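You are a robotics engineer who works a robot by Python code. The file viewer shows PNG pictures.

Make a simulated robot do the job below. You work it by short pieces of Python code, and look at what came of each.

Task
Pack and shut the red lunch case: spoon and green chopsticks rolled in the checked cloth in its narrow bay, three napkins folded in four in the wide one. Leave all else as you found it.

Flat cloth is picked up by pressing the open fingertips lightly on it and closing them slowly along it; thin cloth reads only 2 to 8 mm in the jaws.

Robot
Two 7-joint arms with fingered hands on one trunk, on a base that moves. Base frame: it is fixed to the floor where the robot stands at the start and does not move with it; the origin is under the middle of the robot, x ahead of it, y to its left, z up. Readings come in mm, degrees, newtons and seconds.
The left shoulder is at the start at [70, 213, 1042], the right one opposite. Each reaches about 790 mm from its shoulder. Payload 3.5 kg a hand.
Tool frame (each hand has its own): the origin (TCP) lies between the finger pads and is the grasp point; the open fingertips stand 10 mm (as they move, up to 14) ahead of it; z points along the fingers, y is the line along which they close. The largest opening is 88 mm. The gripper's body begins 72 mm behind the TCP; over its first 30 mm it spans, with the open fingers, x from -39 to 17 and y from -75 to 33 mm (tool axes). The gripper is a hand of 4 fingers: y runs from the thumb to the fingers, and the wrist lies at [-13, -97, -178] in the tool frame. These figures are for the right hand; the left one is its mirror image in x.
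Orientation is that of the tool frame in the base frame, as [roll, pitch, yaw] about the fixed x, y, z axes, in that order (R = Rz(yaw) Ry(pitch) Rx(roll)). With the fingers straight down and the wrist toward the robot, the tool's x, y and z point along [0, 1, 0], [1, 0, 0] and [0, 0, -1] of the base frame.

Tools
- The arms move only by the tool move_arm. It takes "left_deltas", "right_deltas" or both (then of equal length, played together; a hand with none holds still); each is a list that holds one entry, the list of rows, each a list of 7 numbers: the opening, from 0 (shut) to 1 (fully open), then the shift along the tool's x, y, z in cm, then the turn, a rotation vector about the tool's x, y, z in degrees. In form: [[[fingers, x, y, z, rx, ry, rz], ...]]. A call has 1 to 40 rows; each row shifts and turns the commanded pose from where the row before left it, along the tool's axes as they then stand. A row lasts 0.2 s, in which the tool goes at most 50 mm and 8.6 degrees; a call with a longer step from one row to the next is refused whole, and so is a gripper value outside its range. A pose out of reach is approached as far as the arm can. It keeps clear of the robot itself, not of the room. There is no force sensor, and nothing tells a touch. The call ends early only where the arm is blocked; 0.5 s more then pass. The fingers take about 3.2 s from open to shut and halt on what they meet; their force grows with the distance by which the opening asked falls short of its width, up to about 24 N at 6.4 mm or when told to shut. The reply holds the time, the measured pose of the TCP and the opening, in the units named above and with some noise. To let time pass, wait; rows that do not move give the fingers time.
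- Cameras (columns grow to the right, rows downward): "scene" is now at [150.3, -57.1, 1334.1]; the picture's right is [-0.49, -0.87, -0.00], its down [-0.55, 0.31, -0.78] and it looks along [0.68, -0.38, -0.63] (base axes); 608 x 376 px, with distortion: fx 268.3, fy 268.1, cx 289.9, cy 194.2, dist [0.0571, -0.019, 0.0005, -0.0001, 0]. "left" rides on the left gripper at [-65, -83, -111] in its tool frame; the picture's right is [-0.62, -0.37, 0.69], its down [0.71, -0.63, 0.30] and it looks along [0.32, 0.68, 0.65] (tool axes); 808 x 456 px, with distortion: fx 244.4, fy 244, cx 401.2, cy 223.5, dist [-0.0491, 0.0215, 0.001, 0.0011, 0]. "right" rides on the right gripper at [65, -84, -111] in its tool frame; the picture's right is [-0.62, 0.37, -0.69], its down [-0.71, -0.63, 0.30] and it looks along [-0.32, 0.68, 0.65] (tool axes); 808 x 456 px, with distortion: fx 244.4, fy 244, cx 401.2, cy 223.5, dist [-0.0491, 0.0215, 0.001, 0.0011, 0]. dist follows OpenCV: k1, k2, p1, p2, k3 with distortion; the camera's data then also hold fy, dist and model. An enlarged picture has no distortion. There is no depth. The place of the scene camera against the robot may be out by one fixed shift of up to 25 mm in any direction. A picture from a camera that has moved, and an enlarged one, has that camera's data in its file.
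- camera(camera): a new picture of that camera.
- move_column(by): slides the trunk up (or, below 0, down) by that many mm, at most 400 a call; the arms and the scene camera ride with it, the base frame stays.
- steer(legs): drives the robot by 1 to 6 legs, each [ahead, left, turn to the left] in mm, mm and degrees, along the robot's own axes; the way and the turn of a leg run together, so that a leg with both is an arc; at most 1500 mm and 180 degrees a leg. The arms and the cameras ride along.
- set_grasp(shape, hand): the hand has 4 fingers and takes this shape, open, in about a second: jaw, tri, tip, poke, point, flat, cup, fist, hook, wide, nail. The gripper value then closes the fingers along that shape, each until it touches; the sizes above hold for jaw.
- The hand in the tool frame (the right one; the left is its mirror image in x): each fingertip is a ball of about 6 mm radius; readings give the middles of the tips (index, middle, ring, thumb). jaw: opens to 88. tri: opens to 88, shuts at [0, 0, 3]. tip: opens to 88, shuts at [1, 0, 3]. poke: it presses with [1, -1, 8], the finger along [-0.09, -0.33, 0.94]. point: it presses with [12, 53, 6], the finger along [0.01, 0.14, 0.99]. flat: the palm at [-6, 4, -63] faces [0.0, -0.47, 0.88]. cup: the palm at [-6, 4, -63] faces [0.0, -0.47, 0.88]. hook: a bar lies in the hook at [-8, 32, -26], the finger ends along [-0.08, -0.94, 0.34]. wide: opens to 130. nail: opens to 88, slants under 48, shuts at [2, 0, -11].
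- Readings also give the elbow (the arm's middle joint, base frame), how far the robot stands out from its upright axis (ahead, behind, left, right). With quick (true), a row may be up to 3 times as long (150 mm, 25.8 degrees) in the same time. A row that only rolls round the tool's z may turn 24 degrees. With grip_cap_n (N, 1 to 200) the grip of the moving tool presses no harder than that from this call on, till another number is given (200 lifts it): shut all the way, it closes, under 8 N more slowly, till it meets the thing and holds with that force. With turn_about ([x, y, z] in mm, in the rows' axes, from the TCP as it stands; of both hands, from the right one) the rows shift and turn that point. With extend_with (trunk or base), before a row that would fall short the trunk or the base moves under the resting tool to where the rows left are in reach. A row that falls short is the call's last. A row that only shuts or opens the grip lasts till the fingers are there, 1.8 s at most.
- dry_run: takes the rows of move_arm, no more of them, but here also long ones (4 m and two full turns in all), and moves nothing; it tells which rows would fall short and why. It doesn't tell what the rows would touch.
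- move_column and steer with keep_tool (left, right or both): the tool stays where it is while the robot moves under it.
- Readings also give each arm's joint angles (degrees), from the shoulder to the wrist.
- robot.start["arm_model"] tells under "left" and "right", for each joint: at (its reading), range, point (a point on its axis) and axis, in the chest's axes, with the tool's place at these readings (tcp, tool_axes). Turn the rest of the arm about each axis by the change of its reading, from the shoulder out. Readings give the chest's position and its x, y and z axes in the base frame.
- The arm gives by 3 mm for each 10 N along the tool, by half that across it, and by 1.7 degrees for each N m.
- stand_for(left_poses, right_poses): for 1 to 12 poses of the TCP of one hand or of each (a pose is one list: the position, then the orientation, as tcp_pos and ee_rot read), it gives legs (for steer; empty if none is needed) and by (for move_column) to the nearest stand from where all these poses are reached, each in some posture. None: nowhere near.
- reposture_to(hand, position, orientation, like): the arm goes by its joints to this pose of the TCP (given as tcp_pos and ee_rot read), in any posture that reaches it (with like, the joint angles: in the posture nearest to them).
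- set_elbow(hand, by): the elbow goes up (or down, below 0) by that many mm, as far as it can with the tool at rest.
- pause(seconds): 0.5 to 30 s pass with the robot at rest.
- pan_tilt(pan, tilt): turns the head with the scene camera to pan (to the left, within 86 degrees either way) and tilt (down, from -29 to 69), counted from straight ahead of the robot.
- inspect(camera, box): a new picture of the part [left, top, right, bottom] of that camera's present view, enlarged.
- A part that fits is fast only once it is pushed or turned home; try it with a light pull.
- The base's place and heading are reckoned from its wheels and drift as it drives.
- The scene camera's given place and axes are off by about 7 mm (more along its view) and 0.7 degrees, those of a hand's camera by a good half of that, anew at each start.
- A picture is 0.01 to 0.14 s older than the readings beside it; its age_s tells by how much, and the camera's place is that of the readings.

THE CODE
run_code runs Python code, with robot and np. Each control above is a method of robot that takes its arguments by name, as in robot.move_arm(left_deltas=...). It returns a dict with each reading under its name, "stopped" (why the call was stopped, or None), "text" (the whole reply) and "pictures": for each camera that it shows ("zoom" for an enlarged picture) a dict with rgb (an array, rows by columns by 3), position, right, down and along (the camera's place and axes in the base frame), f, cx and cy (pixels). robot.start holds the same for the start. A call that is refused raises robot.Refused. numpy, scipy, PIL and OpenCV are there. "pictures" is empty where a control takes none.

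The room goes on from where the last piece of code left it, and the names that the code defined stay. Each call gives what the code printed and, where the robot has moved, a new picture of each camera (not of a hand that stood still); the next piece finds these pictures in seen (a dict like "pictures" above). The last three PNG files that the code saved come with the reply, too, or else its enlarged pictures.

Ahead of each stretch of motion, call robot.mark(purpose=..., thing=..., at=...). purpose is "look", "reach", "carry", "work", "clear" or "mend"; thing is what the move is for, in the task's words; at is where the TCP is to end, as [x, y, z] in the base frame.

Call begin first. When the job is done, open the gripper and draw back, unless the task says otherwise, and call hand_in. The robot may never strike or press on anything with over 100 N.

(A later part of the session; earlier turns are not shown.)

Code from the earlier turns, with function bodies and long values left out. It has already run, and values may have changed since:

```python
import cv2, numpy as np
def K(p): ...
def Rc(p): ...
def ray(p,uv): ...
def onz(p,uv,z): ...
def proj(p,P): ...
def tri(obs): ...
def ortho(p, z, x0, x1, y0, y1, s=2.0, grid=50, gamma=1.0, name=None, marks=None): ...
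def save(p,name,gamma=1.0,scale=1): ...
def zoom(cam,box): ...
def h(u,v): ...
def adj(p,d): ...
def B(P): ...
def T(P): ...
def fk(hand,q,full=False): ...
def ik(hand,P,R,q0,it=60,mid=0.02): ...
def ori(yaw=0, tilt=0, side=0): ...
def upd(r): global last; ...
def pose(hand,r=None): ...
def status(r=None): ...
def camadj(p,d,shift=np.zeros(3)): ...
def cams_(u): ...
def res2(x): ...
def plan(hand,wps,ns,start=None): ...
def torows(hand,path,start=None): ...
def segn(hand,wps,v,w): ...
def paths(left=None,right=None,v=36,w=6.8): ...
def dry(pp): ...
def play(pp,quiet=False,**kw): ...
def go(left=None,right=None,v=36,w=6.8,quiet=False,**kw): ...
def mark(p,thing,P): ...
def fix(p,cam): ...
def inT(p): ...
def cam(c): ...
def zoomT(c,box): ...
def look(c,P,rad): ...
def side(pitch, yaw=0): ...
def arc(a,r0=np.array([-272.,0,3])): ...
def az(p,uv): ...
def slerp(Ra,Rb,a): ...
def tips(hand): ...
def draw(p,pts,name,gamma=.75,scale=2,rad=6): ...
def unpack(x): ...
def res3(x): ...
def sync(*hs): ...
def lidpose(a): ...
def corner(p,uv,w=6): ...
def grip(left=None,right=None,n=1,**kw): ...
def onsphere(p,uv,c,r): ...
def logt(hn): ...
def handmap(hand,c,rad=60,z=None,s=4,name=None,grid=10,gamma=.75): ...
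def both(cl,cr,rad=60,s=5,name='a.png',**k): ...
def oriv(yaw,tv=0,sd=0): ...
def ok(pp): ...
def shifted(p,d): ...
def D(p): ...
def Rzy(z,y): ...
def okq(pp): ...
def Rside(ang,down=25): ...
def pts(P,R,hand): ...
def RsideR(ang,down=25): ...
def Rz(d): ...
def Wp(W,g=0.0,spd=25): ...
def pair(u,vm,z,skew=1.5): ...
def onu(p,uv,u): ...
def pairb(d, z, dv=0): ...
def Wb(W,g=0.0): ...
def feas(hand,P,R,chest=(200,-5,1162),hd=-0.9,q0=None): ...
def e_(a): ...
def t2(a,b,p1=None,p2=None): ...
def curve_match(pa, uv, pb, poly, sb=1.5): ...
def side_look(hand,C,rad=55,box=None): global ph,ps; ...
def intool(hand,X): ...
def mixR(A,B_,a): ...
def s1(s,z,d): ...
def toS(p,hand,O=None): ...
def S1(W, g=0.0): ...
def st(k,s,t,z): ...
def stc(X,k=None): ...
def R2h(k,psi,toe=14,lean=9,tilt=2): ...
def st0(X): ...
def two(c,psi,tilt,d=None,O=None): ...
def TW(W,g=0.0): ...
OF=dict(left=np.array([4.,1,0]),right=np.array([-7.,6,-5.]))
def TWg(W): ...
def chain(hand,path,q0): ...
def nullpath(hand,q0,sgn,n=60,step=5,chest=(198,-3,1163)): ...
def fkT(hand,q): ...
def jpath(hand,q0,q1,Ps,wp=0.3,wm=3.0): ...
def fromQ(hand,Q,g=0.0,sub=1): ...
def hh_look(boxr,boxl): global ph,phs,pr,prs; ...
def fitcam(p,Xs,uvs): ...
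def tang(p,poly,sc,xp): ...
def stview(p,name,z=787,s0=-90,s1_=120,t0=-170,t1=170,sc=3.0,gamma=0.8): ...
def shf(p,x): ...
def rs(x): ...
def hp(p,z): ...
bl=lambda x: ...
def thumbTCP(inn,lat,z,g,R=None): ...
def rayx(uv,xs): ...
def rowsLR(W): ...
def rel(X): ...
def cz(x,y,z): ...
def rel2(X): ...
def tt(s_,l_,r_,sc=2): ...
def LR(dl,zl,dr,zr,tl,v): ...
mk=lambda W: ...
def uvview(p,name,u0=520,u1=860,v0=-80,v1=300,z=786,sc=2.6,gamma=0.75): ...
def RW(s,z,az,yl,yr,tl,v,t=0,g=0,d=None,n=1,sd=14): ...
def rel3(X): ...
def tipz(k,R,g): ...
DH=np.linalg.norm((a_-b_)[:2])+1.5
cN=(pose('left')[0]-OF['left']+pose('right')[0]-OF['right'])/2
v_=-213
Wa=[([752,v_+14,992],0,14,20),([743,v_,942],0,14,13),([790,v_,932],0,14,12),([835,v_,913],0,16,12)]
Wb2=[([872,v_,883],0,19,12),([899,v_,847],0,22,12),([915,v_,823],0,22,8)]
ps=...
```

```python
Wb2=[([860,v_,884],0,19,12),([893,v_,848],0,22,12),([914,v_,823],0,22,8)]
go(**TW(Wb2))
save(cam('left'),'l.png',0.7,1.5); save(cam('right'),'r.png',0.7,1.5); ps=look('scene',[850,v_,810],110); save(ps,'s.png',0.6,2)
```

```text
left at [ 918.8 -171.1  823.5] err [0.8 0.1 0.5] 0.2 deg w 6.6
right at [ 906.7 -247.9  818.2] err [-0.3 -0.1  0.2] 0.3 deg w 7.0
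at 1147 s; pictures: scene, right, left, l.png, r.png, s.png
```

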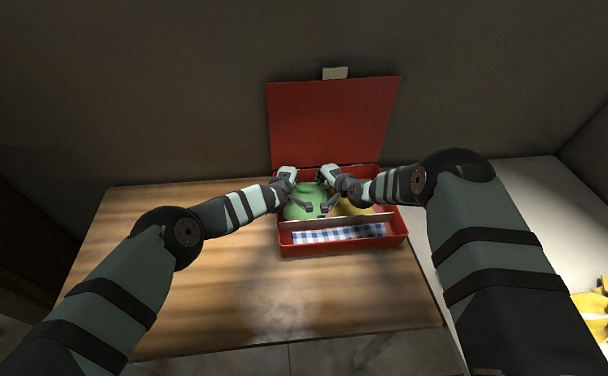

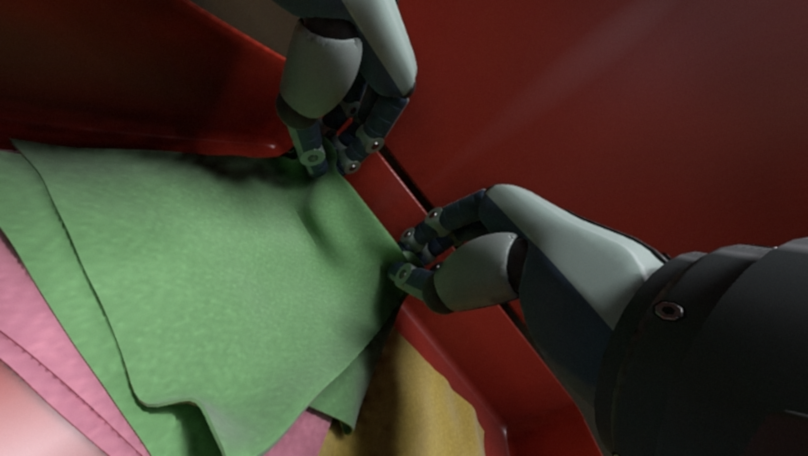

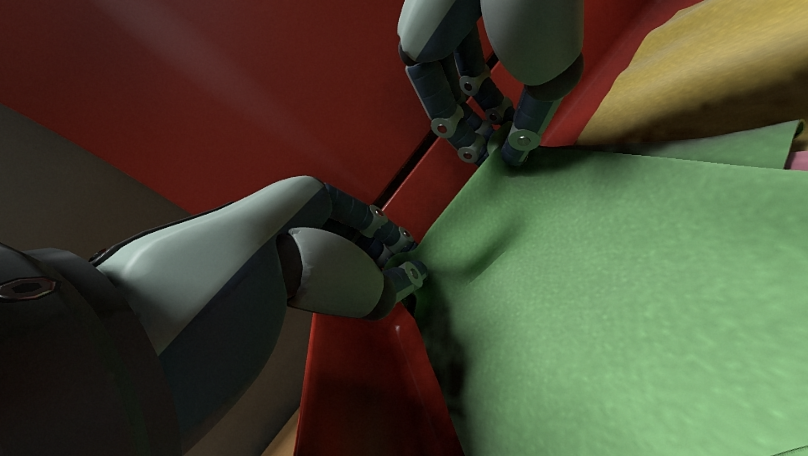

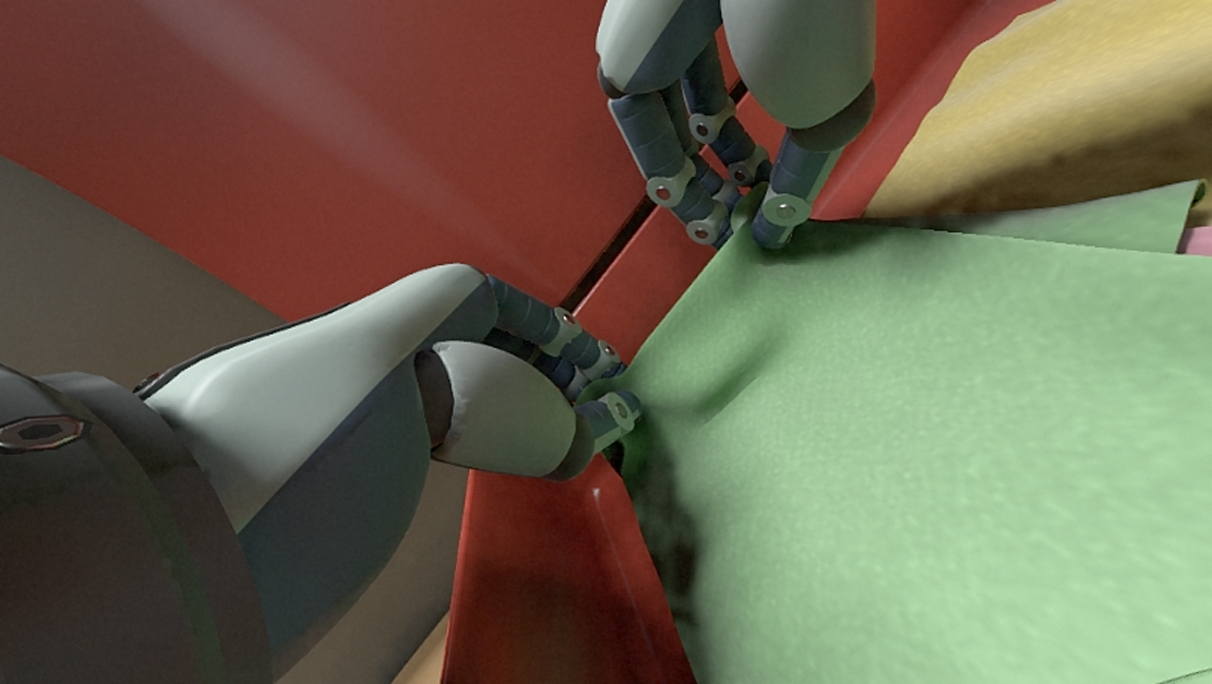

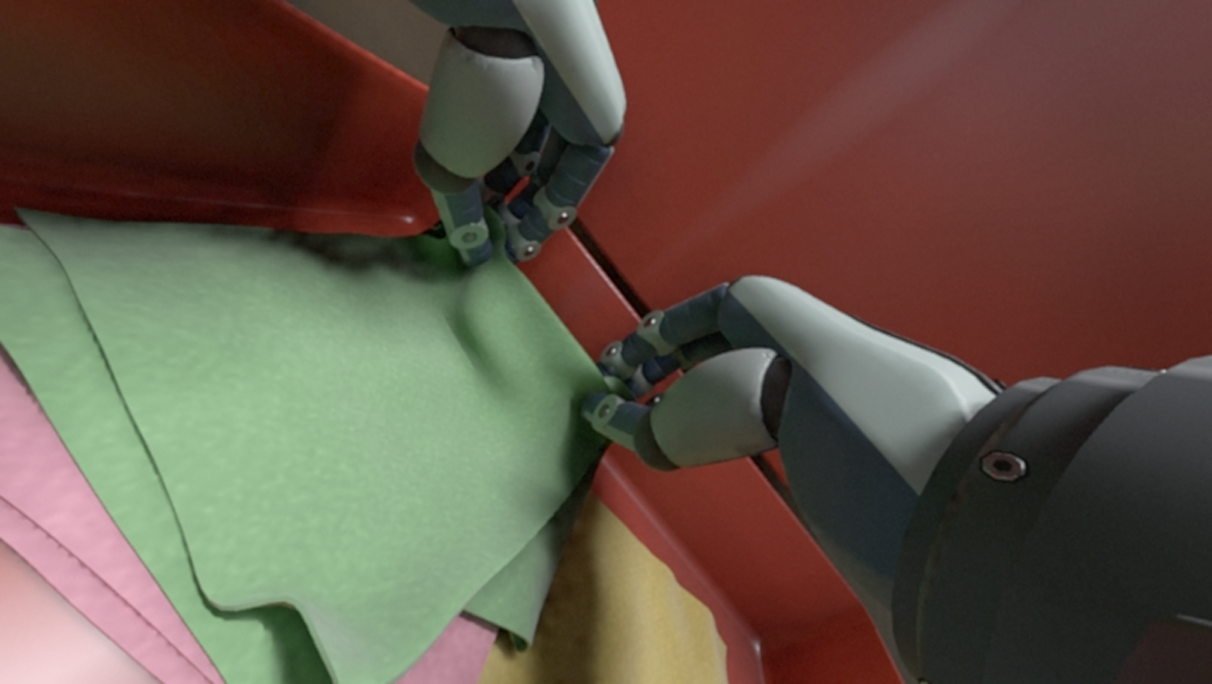

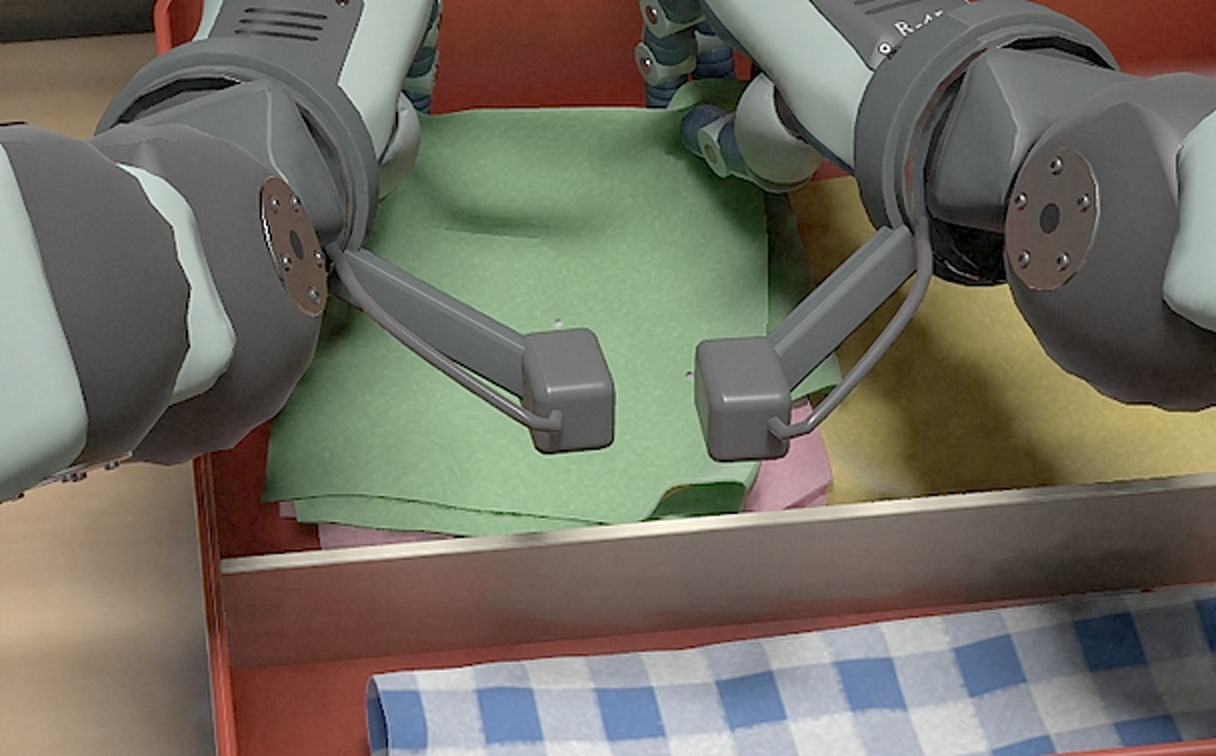

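```python
W=[([911,v_,821],0,22,8,0.22,DH+2,5),([906,v_,856],0,20,10,0.26,DH+6)]
pp=paths(**TWg(W))
if ok(pp):
    mark('clear','green napkin',[880,v_-50,915]); play(pp)
    save(cam('left'),'l.png',0.7,1.5); save(cam('right'),'r.png',0.7,1.5); ps=look('scene',[860,v_,810],110); save(ps,'s.png',0.6,2)
```

```text
left at [ 910.4 -167.9  856.3] err [0.4 0.3 0.3] 0.2 deg w 22.6
right at [ 899.4 -251.4  851.6] err [ 0.4 -0.7  0.6] 0.2 deg w 23.4
at 1150 s; pictures: scene, right, left, l.png, r.png, s.png
```

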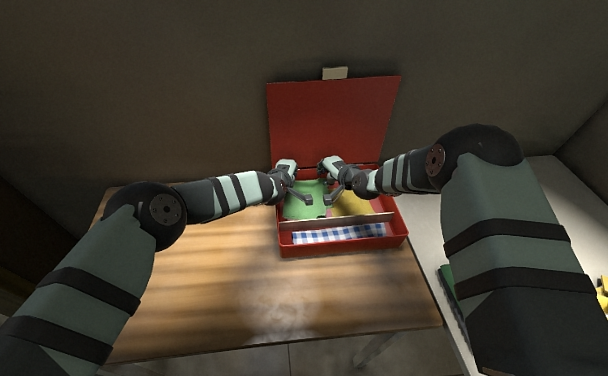

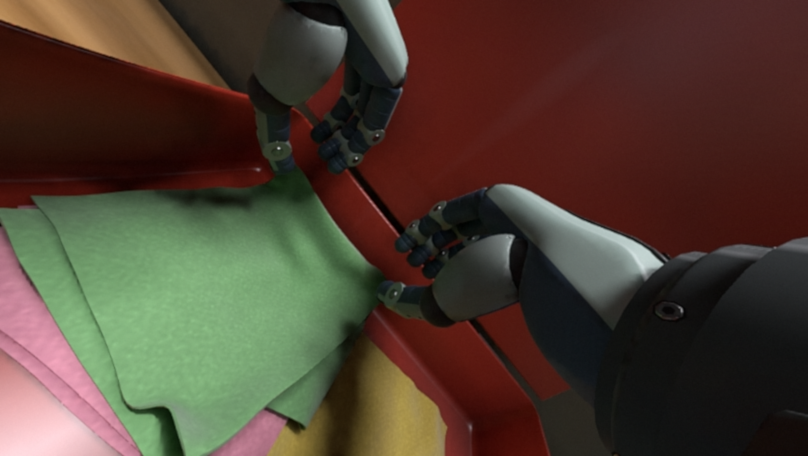

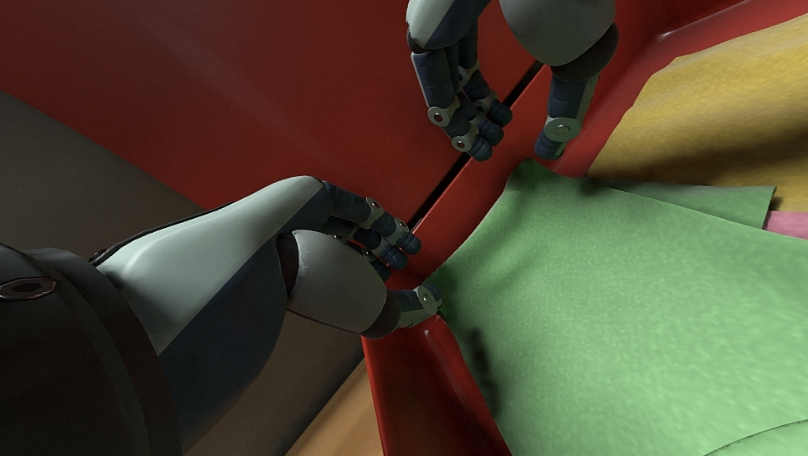

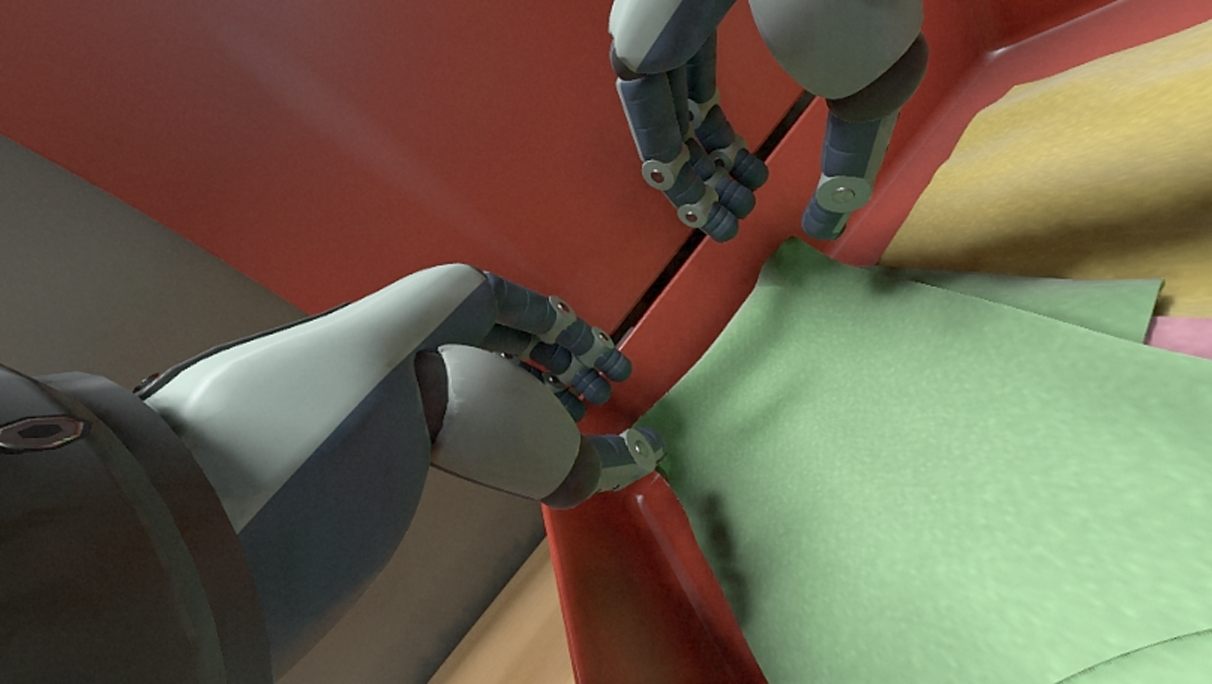

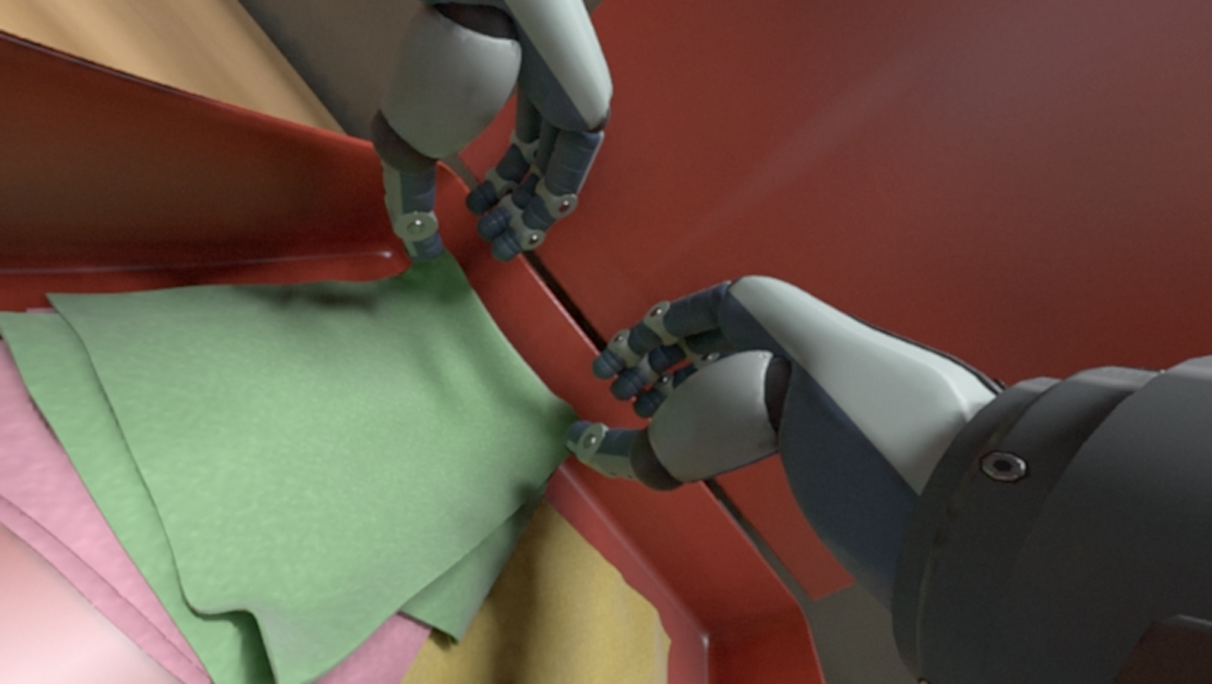

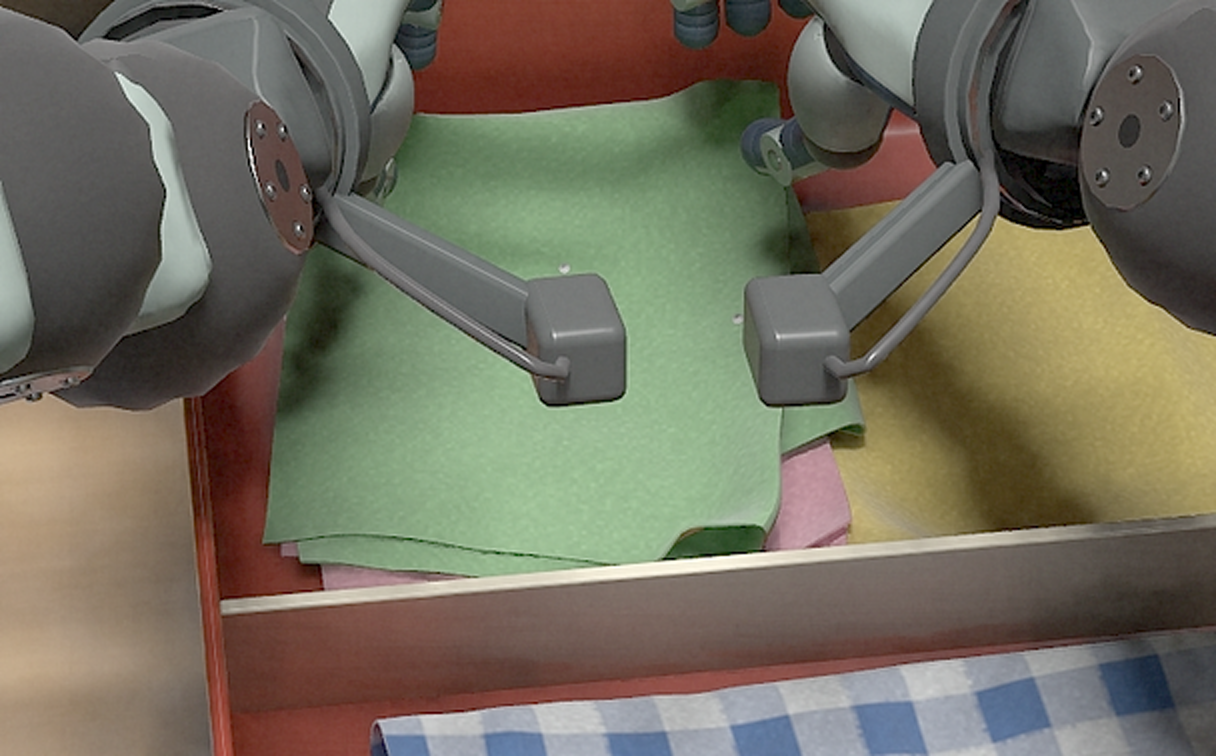

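```python
pl_=toS(cam('left'),'left',OF); pr_=toS(cam('right'),'right',OF)
for nm,x in dict(ridgeR=((779,86),(793,237),None),ridgeR2=((710,81),(768,262),(560,403)),lowR=((864,428),(1163,281),(458,641)),upL=((263,543),None,(47,294)),inL=((300,560),None,(0,316)),bump=((683,528),None,(245,611)),upR=((765,530),None,(277,684))).items():
    print(nm,tt(*x))
pL=[(793,237),(768,262),(755,290),(720,340),(680,380),(640,420)]
for uv in [(530,368),(500,325),(470,285),(447,252)]:
    print(uv,curve_match(pr_,np.array(uv)/1.5,pl_,pL))
pR=[(575,412),(560,403),(530,368),(500,325),(470,285),(447,252)]
for uv in [(700,84),(660,99),(560,110),(470,114),(420,114)]:
    print(uv,curve_match(ps,np.array(uv)/2,pl_,pL))
save(zoomT('left',[400,120,660,330]),'l.png',0.5,1.5); save(zoomT('right',[220,130,440,330]),'r.png',0.5,1.5)
```

```text
ridgeR (array([ 925.4, -274.3,  830.1]), [0.3, 0.3])
ridgeR2 (array([ 920.8, -253.3,  834.9]), [3.2, 2.2, 5.1])
lowR (array([ 834. , -281. ,  803.7]), [1.5, 1.0, 1.6])
upL (array([ 824.7, -129.2,  787.7]), [0.5, 0.5])
inL (array([ 815.5, -137.7,  792.1]), [0.3, 0.3])
bump (array([ 808. , -231.3,  802. ]), [0.0, 0.0])
upR (array([ 803.9, -249.4,  804.5]), [1.1, 1.1])
(530, 368) (array([ 932.4, -227.2,  822.3]), np.float64(0.1))
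(500, 325) (array([ 915.9, -203.2,  835.5]), np.float64(0.0))
(470, 285) (array([ 998.1, -151.6,  783.2]), np.float64(0.9))
(447, 252) (array([ 902.1, -168.2,  846.9]), np.float64(7.1))
(700, 84) (array([ 929.4, -254.3,  828.4]), np.float64(0.2))
(660, 99) (array([ 924. , -242.7,  829.8]), np.float64(0.3))
(560, 110) (array([ 925.7, -216.8,  826.7]), np.float64(0.5))
(470, 114) (array([ 920.1, -192.2,  834. ]), np.float64(0.2))
(420, 114) (array([ 919. , -179. ,  836.8]), np.float64(0.4))
at 1150 s; pictures: l.png, r.png
```

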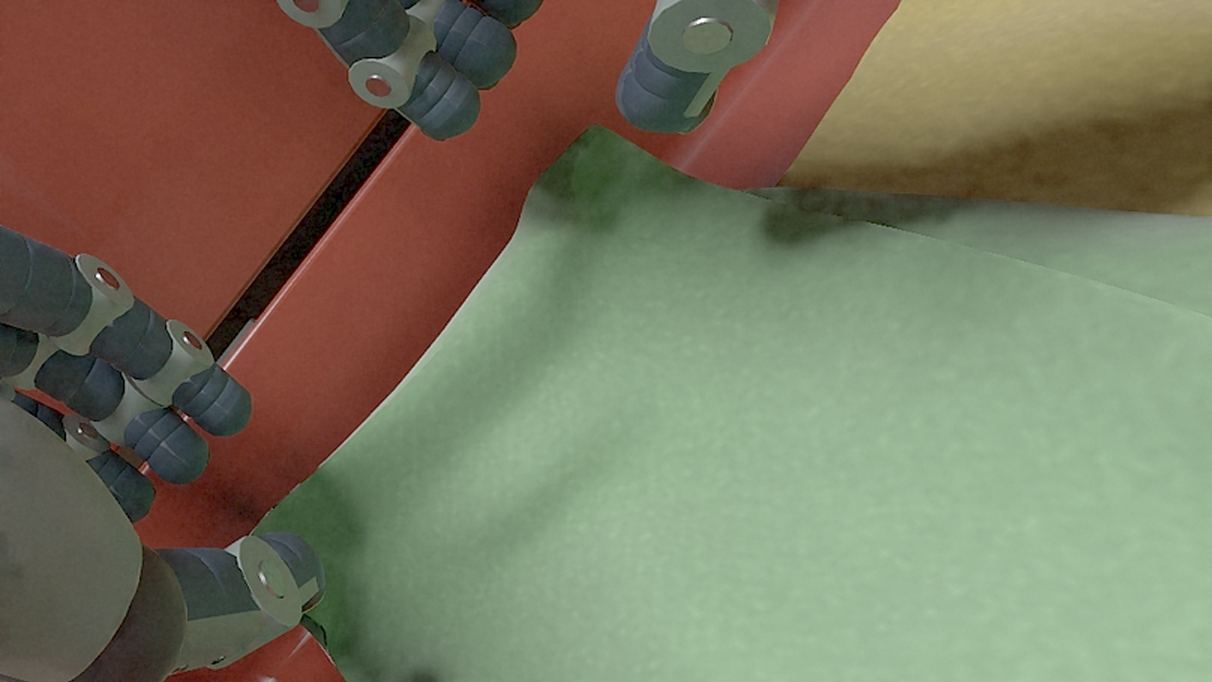

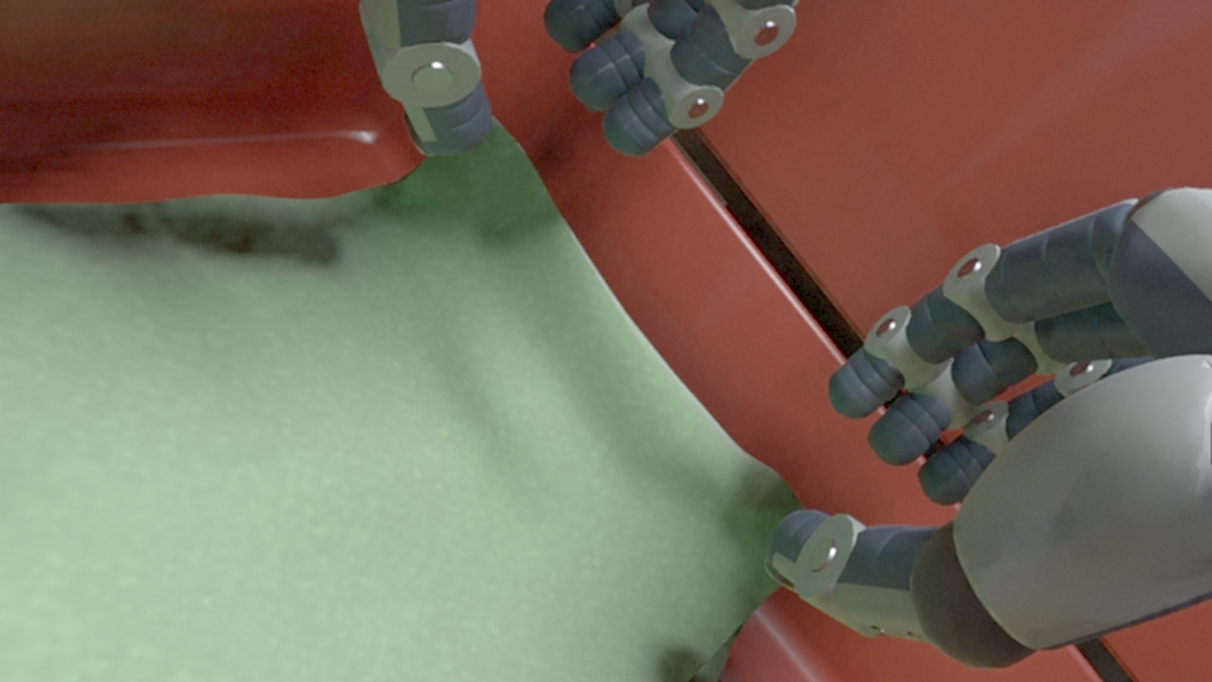

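```python
W=[([904,v_,856],0,24,8,0.04,DH+3,4),([909,v_,836],0,27,8,0.03,DH+2),([921,v_,818],0,27,6,0.03,DH+2),([922,v_,810],0,27,4,0.03,DH+2),([922,v_,810],0,27,4,0.03,DH+2,2)]
W2=[([918,v_,830],0,26,7,0.03,DH+2),([900,v_,872],0,22,14,0.05,DH+8)]
if ok(paths(**TWg(W+W2))):
    mark('work','green napkin (smooth the fold down)',two(*W[-1][:3])[1][0]); play(paths(**TWg(W)))
    save(cam('right'),'r0.png',0.6,1.5)
    mark('clear','green napkin',two(*W2[-1][:3])[1][0]); play(paths(**TWg(W2)))
    save(cam('left'),'l.png',0.6,1.5); ps=look('scene',[860,v_,810],110); save(ps,'s.png',0.6,2)
```

```text
left at [ 926.1 -170.   810.1] err [0.1 0.2 0.1] 0.1 deg w 3.1
right at [ 915.2 -249.   805.4] err [ 0.2 -0.2  0.4] 0.1 deg w 2.3
left at [ 904.2 -166.6  872.4] err [0.2 0.6 0.4] 0.1 deg w 4.3
right at [ 893.3 -252.2  867.2] err [ 0.3 -0.4  0.2] 0.2 deg w 3.9
at 1155 s; pictures: scene, right, left, r0.png, l.png, s.png
```

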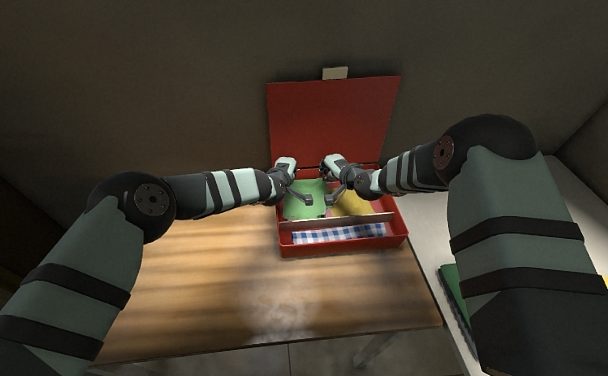

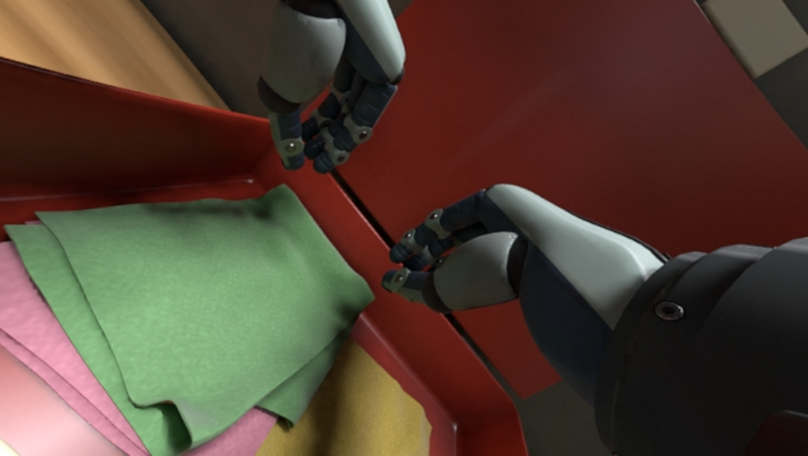

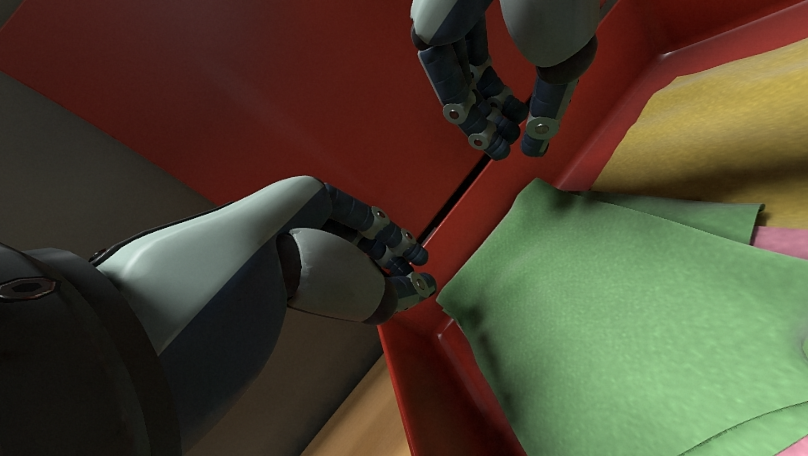

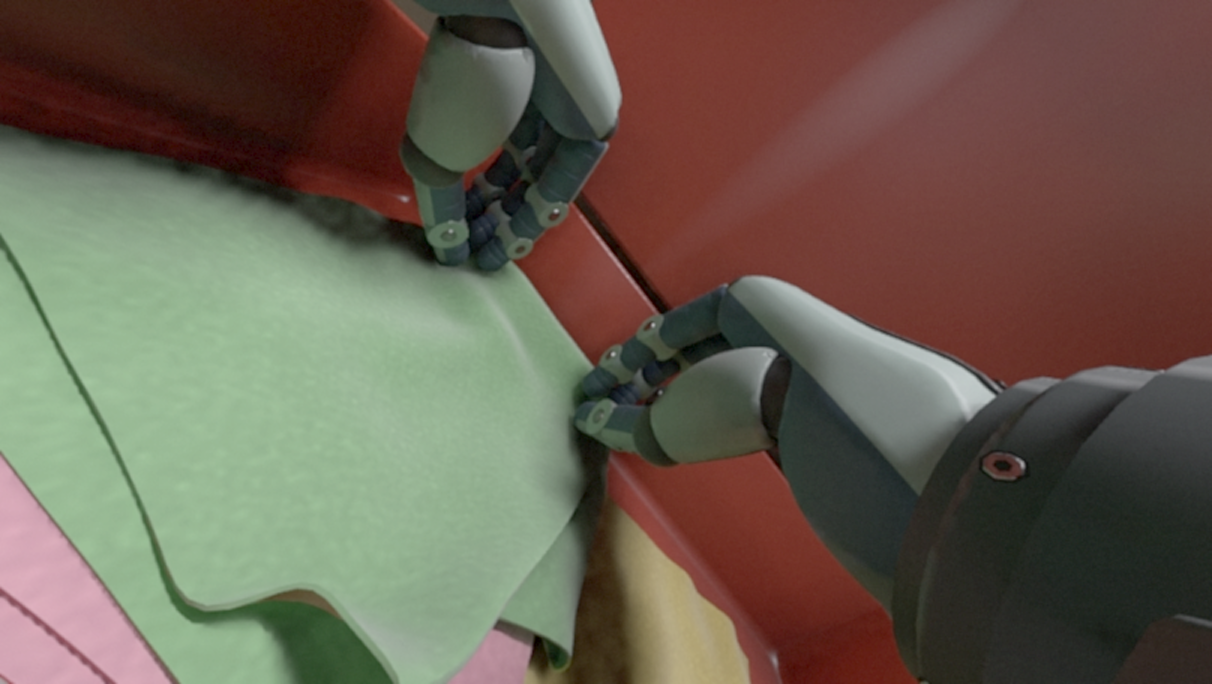

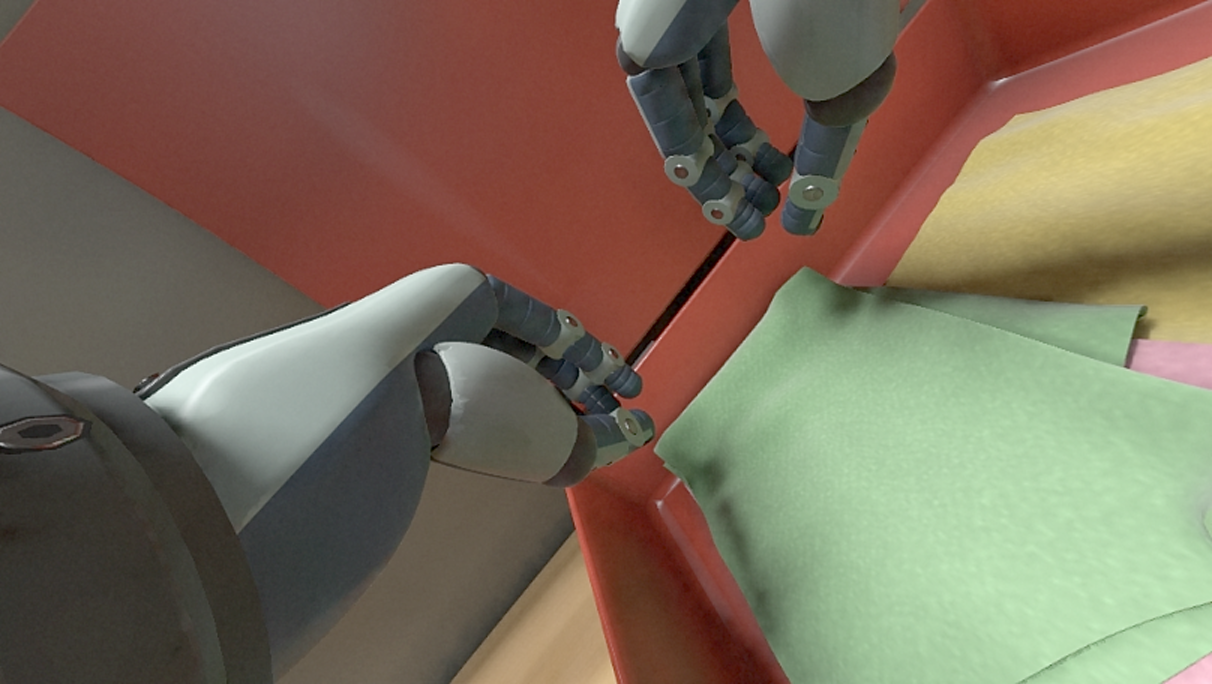

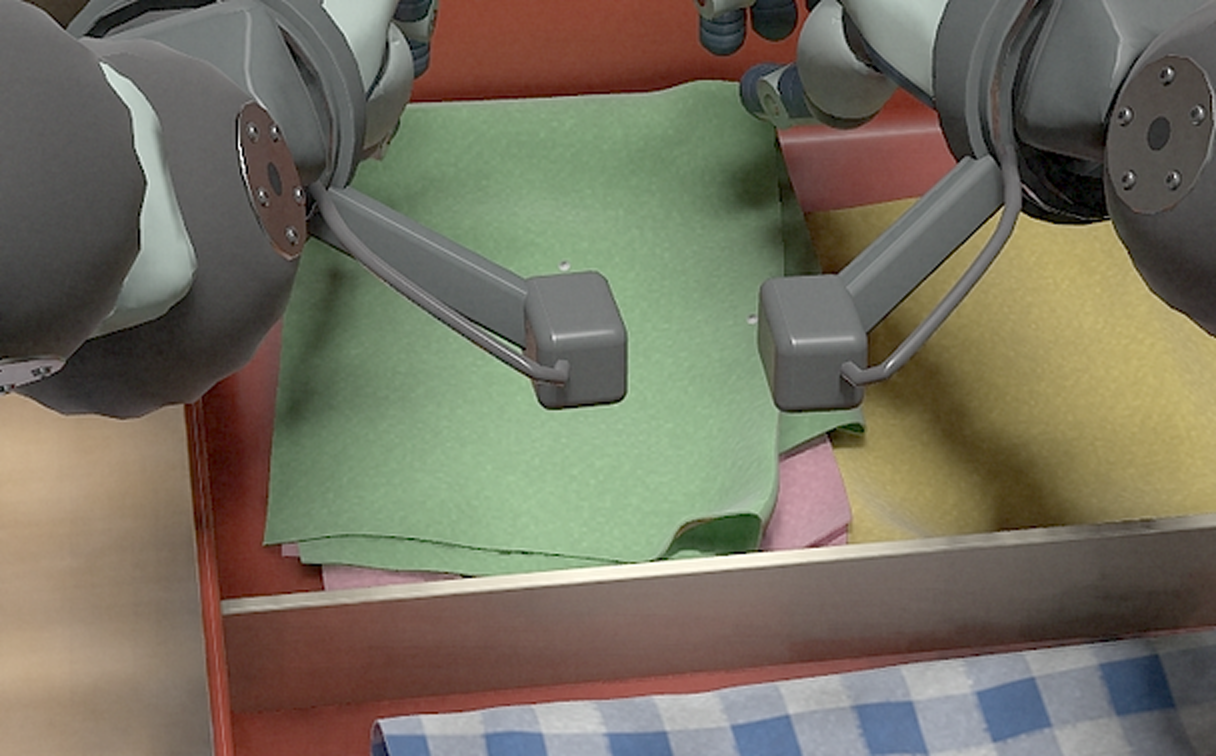

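```python
pl_=toS(cam('left'),'left',OF); pr_=toS(cam('right'),'right',OF)
for nm,x in dict(ridgeR=(None,(806,266),(562,448)),ridgeL=(None,(654,450),(427,275)),lowR=((864,428),(1146,306),(440,640)),upL=((263,544),None,(54,318)),inL=((300,560),None,(5,339)),bump=((683,524),None,(258,603))).items():
    print(nm,tt(*x))
pL=[(806,266),(780,290),(755,335),(720,372),(680,415),(654,450)]
for uv in [(700,82),(660,91),(560,96),(470,100),(420,102)]:
    print(uv,curve_match(ps,np.array(uv)/2,pl_,pL))
save(zoomT('left',[400,140,660,350]),'l.png',0.5,1.5); save(zoomT('right',[200,150,420,350]),'r.png',0.5,1.5)
```

```text
ridgeR (array([ 927.2, -272.7,  824.2]), [1.4, 1.4])
ridgeL (array([ 935.9, -151.5,  820.9]), [0.9, 0.9])
lowR (array([ 833.1, -280.7,  804.8]), [1.4, 1.2, 1.2])
upL (array([ 824.3, -129.1,  787.6]), [0.4, 0.4])
inL (array([ 814.1, -137.6,  793.5]), [0.1, 0.1])
bump (array([ 811.9, -232.3,  797.9]), [0.2, 0.2])
(700, 82) (array([ 935.7, -255.8,  822.3]), np.float64(0.2))
(660, 91) (array([ 935.1, -245.1,  820.6]), np.float64(0.3))
(560, 96) (array([ 941.6, -219.6,  814.5]), np.float64(0.4))
(470, 100) (array([ 938.1, -194.7,  819.5]), np.float64(0.0))
(420, 102) (array([ 936.7, -181.2,  821.9]), np.float64(0.2))
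at 1155 s; pictures: l.png, r.png
```

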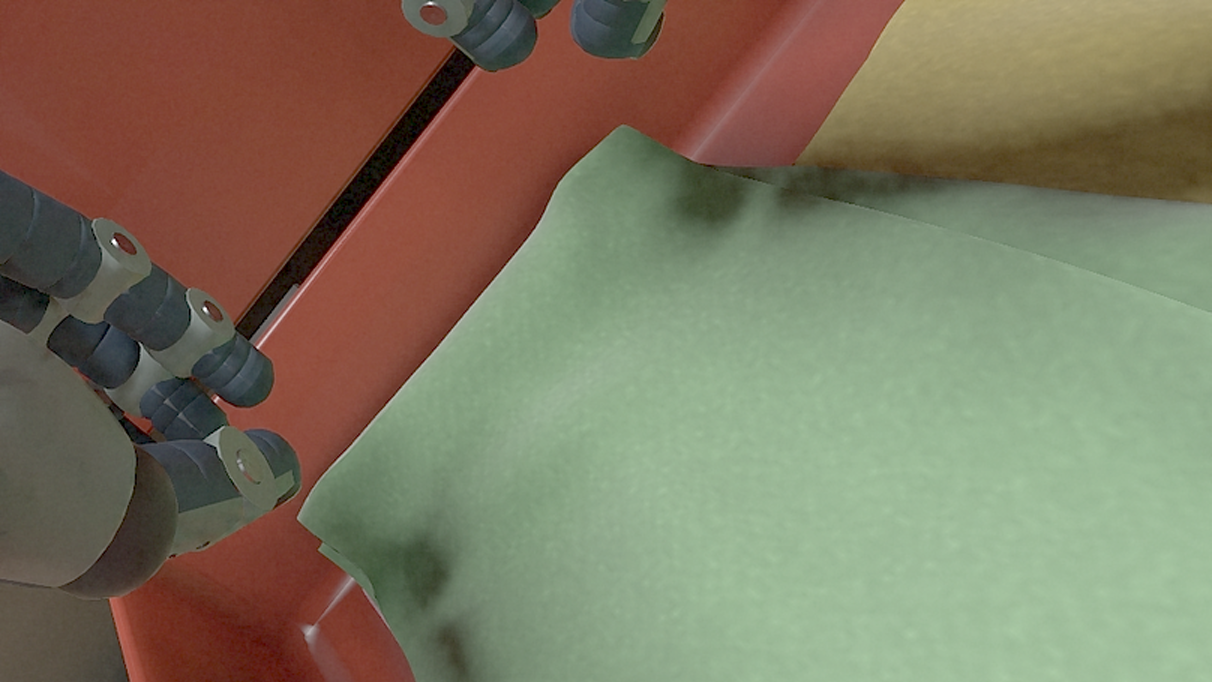

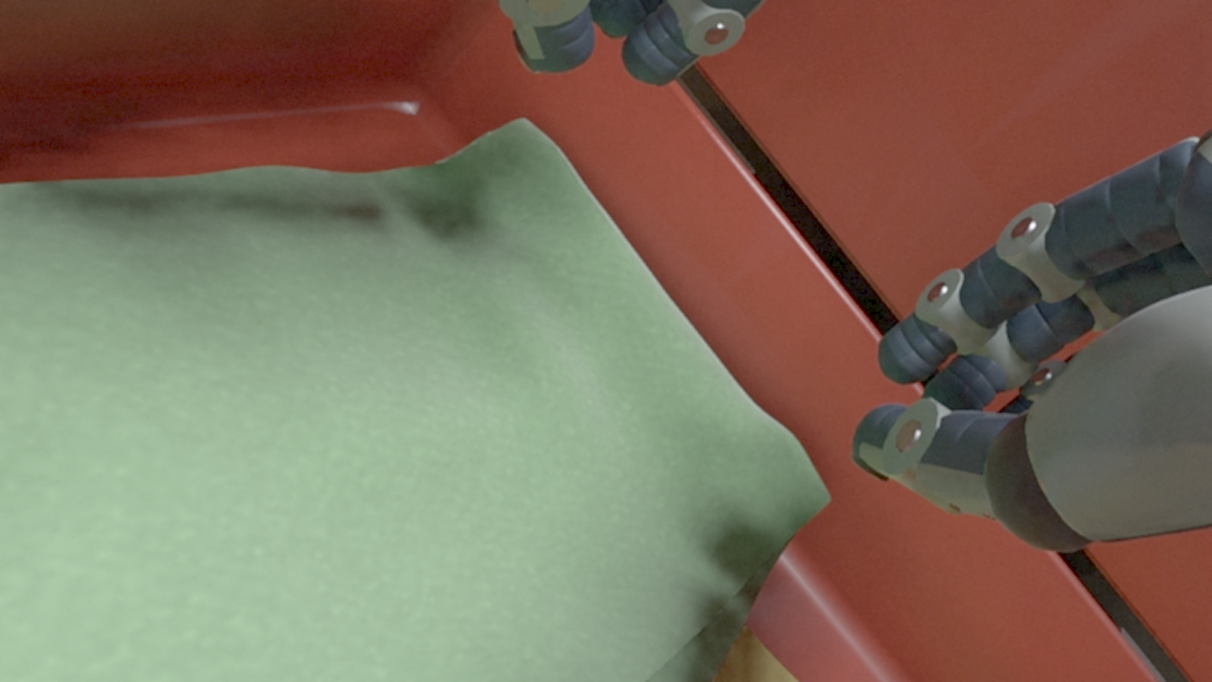

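```python
W=[([906,v_,822],0,26,16,0.03,DH+6),([909,v_,807],0,26,6,0.03,DH+6),([924,v_,805],0,26,4,0.03,DH+6),([924,v_,804.5],0,26,4,0.03,DH+6,2)]
W2=[([920,v_,826],0,26,7,0.03,DH+6),([900,v_,872],0,22,14,0.05,DH+10)]
if ok(paths(**TWg(W+W2))):
    mark('work','green napkin (smooth the fold down)',two(*W[-1][:3])[1][0]); play(paths(**TWg(W)))
    save(cam('right'),'r0.png',0.6,1.5)
    mark('clear','green napkin',two(*W2[-1][:3])[1][0]); play(paths(**TWg(W2)))
    save(cam('left'),'l.png',0.6,1.5); save(cam('right'),'r.png',0.6,1.5); ps=look('scene',[860,v_,810],110)
```

```text
left at [ 927.4 -168.8  804.8] err [-0.6 -0.5  0.3] 0.3 deg w 2.7
right at [ 916.6 -251.2  801.1] err [-0.4 -0.4  1.6] 0.3 deg w 2.3
left at [ 904.1 -165.5  872.8] err [0.1 0.7 0.8] 0.2 deg w 3.9
right at [ 892.9 -253.3  867.2] err [-0.1 -0.5  0.2] 0.2 deg w 3.9
at 1160 s; pictures: scene, r0.png, l.png, r.png
```

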